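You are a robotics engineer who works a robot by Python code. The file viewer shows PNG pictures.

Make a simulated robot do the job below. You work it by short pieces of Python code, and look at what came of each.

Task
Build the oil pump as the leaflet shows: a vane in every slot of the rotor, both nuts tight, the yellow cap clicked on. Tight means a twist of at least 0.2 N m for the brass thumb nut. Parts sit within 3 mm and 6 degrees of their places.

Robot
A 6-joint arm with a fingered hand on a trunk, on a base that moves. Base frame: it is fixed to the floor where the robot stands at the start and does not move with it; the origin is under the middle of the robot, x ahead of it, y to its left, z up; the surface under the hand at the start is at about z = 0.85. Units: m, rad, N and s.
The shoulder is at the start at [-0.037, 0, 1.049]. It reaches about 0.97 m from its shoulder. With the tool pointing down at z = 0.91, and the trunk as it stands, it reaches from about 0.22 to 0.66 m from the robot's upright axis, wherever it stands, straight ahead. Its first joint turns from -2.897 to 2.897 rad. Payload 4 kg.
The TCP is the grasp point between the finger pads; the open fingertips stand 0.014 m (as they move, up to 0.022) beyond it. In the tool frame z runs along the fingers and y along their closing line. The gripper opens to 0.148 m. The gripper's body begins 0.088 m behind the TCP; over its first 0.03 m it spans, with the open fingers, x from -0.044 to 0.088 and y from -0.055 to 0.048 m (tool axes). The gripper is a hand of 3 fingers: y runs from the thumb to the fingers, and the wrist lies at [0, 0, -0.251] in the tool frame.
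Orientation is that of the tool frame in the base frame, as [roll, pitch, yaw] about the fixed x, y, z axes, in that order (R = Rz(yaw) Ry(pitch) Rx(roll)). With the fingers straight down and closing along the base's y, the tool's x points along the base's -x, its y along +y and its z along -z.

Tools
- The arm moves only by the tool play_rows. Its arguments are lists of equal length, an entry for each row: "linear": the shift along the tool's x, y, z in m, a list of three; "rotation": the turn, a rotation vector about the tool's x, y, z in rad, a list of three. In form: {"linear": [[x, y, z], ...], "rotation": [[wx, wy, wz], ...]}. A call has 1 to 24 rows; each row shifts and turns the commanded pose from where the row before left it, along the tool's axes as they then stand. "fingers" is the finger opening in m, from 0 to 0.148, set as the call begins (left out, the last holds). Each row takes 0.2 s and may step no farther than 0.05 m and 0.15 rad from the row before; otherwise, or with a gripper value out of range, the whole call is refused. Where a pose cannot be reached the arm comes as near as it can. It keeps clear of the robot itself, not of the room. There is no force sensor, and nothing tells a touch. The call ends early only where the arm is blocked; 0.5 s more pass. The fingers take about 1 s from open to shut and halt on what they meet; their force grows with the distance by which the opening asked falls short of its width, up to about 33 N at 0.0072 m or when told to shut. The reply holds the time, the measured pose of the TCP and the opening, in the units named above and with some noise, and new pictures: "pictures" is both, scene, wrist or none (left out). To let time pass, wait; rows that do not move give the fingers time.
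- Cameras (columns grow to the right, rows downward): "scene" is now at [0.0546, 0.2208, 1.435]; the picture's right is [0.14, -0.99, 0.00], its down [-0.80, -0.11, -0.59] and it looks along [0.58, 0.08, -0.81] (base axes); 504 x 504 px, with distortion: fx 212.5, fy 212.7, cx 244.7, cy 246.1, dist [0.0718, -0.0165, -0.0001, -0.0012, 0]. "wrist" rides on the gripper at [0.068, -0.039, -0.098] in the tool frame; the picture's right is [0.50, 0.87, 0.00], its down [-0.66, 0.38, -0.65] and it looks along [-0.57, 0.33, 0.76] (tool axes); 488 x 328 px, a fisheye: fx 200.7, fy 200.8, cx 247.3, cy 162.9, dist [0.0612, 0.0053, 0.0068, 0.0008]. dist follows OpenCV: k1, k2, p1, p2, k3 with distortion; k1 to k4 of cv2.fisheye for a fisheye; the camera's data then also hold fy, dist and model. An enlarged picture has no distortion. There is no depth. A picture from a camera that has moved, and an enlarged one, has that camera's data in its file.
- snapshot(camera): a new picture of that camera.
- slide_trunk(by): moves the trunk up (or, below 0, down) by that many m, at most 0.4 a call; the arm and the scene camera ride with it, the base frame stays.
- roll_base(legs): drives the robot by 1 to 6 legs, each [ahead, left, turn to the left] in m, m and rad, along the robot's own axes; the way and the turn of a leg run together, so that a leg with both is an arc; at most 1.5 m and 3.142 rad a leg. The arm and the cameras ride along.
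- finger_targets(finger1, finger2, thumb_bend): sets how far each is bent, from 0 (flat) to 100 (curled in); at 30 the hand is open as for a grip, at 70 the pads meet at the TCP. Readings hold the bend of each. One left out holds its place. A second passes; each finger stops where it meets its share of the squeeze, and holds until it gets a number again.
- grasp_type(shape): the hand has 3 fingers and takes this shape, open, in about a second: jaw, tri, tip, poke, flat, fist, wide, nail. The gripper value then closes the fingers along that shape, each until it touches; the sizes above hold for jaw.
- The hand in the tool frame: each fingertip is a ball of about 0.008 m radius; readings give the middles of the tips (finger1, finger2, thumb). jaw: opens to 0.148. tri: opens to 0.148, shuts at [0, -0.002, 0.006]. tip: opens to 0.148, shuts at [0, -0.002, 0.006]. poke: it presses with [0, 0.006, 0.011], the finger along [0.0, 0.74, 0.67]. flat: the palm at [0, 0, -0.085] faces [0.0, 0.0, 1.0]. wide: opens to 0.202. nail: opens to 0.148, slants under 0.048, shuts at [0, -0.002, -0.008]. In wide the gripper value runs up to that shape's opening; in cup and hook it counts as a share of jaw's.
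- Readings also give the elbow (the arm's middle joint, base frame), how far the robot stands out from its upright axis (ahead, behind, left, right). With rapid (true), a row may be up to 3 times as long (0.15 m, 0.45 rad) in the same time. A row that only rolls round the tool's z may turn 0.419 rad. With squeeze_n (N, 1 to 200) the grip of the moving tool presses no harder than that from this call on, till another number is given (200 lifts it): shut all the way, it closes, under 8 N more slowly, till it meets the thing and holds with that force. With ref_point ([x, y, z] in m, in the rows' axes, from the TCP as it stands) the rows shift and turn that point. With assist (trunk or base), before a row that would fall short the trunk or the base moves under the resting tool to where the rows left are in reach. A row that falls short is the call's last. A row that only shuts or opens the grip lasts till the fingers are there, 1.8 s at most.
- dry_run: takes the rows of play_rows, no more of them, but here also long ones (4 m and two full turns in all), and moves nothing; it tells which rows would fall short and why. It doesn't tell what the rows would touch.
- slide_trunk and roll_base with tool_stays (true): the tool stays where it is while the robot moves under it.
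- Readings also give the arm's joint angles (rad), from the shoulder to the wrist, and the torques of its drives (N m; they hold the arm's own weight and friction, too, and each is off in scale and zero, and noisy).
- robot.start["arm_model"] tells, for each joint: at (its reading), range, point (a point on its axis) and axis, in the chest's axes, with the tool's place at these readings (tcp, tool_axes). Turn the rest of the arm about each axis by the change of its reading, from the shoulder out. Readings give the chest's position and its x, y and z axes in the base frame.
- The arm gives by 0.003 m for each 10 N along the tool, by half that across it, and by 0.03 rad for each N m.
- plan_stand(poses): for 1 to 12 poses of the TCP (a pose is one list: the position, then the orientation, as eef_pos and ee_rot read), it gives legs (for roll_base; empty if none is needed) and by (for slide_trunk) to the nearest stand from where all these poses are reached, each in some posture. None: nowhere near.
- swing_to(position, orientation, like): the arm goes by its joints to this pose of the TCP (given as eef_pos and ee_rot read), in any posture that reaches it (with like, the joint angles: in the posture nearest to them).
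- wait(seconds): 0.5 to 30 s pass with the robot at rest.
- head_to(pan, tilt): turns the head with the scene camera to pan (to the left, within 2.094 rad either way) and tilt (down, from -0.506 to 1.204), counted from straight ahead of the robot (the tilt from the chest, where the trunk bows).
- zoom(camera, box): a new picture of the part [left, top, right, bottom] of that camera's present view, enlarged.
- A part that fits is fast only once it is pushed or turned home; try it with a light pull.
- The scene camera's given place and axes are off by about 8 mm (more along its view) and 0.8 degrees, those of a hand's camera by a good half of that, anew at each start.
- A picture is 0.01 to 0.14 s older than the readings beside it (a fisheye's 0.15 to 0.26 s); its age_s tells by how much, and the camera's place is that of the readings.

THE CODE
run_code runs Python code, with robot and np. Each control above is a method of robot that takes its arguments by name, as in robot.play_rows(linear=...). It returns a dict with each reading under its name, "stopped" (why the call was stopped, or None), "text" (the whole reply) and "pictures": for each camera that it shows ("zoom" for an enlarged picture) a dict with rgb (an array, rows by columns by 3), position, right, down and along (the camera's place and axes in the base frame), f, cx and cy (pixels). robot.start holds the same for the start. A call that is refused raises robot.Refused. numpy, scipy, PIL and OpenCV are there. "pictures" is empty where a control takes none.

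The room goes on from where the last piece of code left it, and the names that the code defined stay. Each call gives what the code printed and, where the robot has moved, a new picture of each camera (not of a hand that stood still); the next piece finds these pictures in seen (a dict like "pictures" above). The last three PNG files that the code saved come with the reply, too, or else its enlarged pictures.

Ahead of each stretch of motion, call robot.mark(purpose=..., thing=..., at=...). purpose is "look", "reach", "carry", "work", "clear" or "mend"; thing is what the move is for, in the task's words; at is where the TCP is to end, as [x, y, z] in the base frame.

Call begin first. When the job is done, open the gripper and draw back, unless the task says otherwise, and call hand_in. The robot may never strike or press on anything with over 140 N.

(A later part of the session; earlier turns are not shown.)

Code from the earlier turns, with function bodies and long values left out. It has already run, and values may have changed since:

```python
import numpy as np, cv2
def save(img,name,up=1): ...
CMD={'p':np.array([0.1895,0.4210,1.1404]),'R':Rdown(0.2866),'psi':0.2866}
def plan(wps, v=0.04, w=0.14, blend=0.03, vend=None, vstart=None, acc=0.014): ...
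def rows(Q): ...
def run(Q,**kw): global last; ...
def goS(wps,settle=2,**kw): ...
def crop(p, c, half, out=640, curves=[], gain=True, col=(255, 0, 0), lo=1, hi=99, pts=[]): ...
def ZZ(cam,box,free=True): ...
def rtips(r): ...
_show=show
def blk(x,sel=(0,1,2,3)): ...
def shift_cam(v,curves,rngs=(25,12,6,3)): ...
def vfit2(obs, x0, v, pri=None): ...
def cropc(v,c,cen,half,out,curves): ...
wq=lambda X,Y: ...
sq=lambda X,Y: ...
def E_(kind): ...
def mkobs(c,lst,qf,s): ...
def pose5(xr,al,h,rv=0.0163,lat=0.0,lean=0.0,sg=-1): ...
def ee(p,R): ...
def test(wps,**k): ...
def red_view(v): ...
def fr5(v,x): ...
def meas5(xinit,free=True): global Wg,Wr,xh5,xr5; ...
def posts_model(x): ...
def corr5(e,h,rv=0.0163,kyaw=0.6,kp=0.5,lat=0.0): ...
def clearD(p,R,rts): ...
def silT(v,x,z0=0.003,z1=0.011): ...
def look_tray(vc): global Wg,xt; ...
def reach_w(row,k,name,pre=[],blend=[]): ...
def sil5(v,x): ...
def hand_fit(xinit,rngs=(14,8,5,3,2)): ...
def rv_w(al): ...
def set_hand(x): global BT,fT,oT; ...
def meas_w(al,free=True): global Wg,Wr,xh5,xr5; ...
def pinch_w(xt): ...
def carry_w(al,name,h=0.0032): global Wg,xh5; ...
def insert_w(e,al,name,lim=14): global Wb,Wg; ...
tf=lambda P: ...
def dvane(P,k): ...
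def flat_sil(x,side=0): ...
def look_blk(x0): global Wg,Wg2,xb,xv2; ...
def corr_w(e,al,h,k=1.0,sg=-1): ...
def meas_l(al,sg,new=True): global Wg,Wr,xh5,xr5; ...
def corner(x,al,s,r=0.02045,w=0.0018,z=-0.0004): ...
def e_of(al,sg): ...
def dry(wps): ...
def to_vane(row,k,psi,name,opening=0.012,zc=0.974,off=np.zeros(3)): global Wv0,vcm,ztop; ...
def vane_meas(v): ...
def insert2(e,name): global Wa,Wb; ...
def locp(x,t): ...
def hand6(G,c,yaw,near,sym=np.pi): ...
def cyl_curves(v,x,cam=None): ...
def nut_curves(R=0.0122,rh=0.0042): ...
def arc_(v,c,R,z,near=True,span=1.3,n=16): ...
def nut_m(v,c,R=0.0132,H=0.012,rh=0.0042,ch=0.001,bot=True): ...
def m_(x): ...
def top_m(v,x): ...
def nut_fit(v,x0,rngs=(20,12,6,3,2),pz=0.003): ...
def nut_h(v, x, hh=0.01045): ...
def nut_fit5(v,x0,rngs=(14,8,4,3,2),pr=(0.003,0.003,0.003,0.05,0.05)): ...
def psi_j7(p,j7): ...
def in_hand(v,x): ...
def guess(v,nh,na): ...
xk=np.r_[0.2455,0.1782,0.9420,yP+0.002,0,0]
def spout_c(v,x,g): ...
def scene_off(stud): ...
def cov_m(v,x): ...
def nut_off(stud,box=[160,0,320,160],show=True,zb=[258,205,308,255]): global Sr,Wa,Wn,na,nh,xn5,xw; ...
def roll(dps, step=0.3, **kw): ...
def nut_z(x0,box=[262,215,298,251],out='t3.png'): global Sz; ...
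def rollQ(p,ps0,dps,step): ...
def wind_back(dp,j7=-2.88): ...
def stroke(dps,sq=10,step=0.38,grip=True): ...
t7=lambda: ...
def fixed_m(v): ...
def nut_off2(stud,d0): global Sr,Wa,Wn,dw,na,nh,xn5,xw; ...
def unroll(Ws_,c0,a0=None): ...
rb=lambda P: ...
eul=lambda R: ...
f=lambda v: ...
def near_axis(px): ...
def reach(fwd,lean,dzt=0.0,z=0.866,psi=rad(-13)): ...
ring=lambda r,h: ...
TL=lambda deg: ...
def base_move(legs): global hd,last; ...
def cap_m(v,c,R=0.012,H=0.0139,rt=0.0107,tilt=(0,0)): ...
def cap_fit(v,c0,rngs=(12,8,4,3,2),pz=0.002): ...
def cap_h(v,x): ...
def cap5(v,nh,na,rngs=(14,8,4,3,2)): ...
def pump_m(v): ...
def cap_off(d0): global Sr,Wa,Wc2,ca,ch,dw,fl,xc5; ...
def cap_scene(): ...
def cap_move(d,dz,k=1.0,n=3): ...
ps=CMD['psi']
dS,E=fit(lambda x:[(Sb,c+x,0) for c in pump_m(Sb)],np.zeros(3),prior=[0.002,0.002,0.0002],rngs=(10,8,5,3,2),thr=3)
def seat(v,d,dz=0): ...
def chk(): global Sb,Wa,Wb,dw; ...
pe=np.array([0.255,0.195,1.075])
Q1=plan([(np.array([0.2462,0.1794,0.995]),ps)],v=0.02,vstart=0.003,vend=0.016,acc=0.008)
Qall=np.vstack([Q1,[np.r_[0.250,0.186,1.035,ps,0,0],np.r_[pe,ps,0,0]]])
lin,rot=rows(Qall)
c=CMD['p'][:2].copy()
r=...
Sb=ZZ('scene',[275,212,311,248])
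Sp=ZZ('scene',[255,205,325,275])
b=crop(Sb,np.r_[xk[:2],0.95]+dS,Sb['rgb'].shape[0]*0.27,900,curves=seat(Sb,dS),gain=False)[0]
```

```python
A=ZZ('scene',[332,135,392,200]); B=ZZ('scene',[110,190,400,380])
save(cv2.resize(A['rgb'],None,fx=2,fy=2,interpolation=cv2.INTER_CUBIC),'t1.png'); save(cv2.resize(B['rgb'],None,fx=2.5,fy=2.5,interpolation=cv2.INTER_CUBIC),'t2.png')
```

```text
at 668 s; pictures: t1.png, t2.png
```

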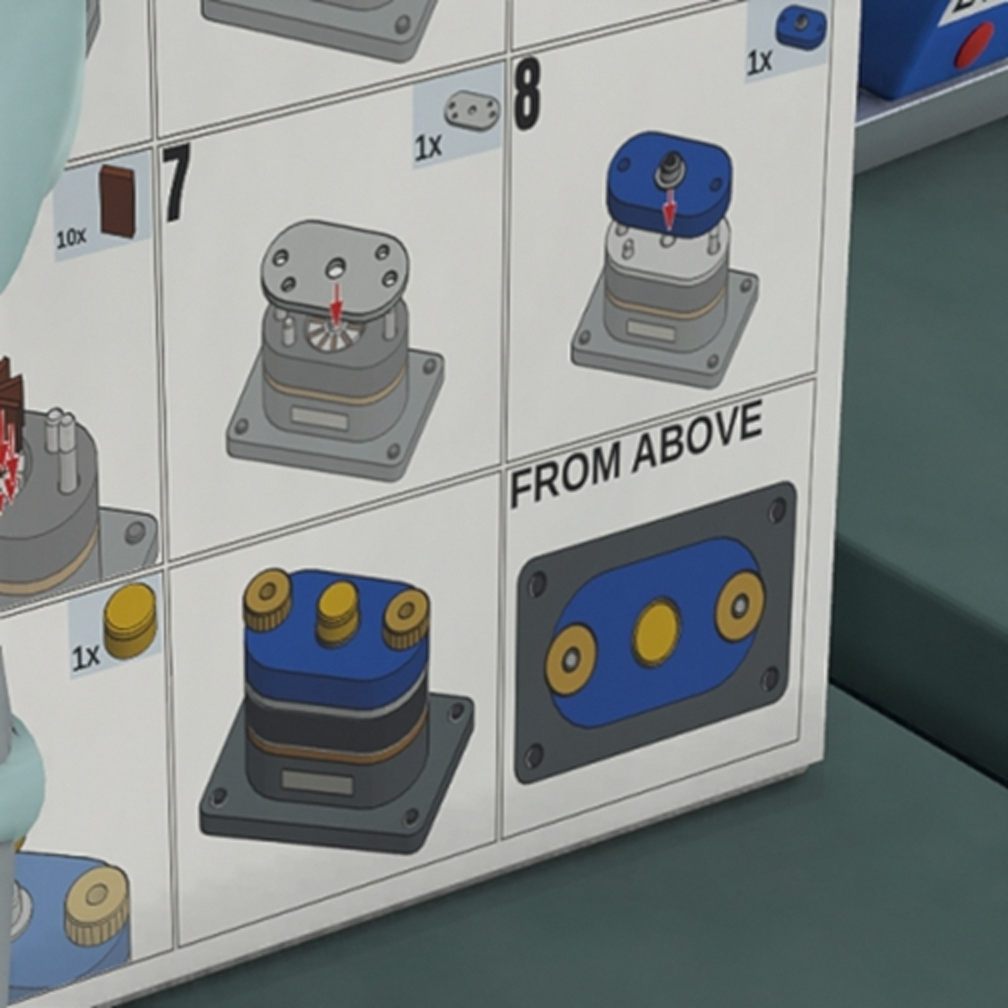

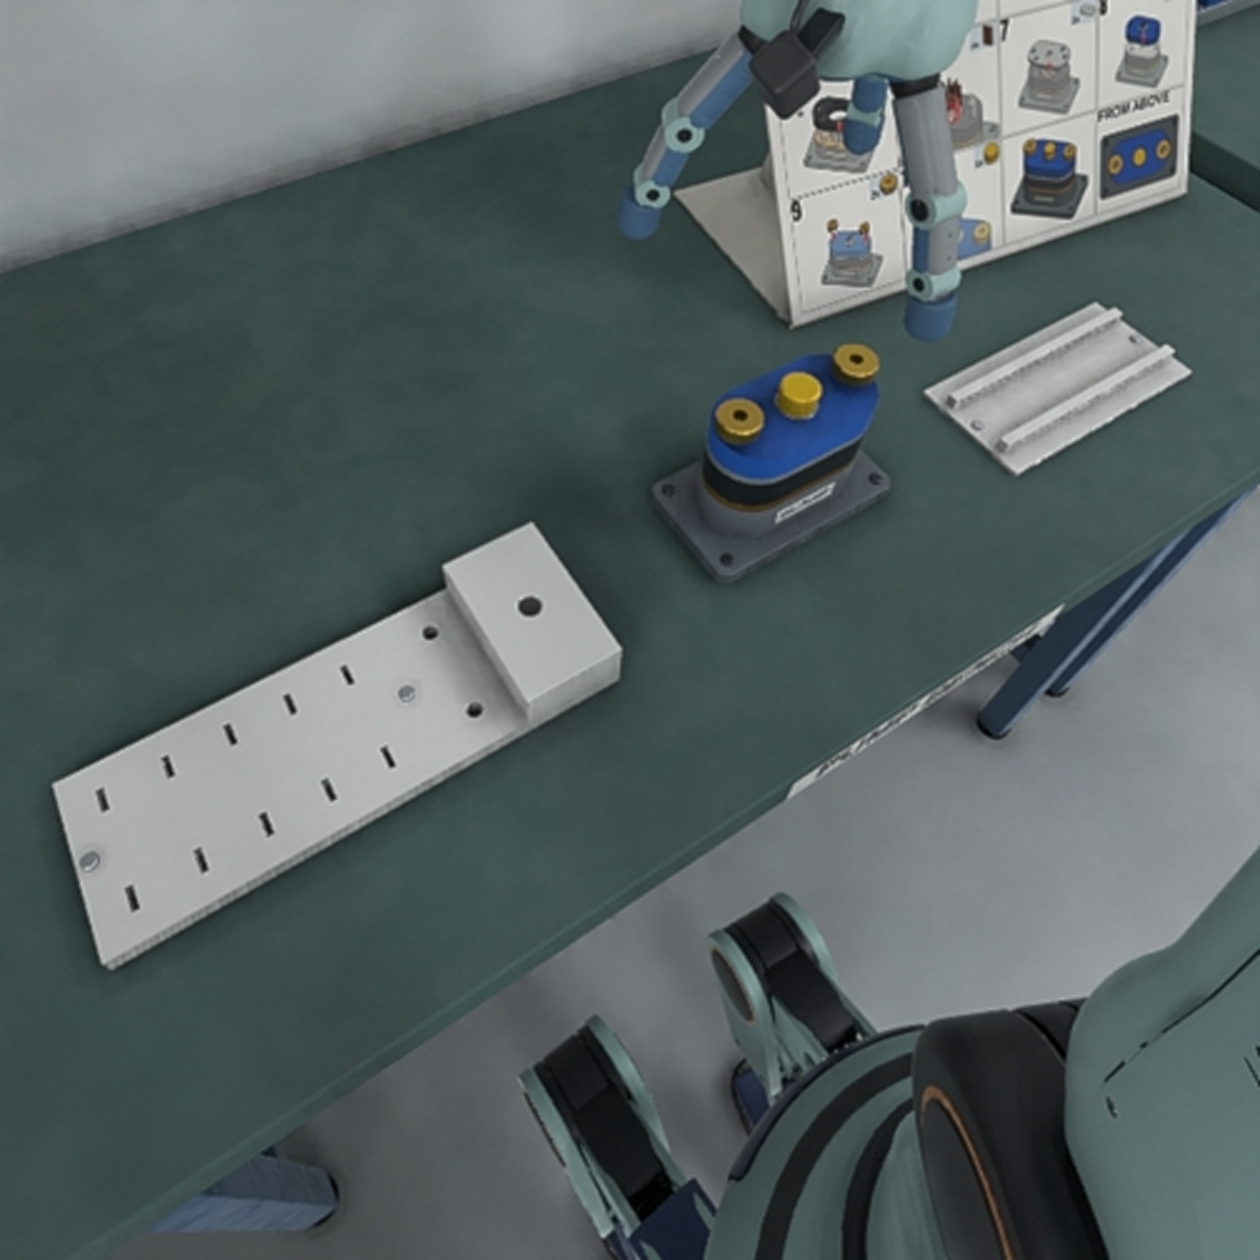

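Request:
hand_in()

```text
Handed in.
```

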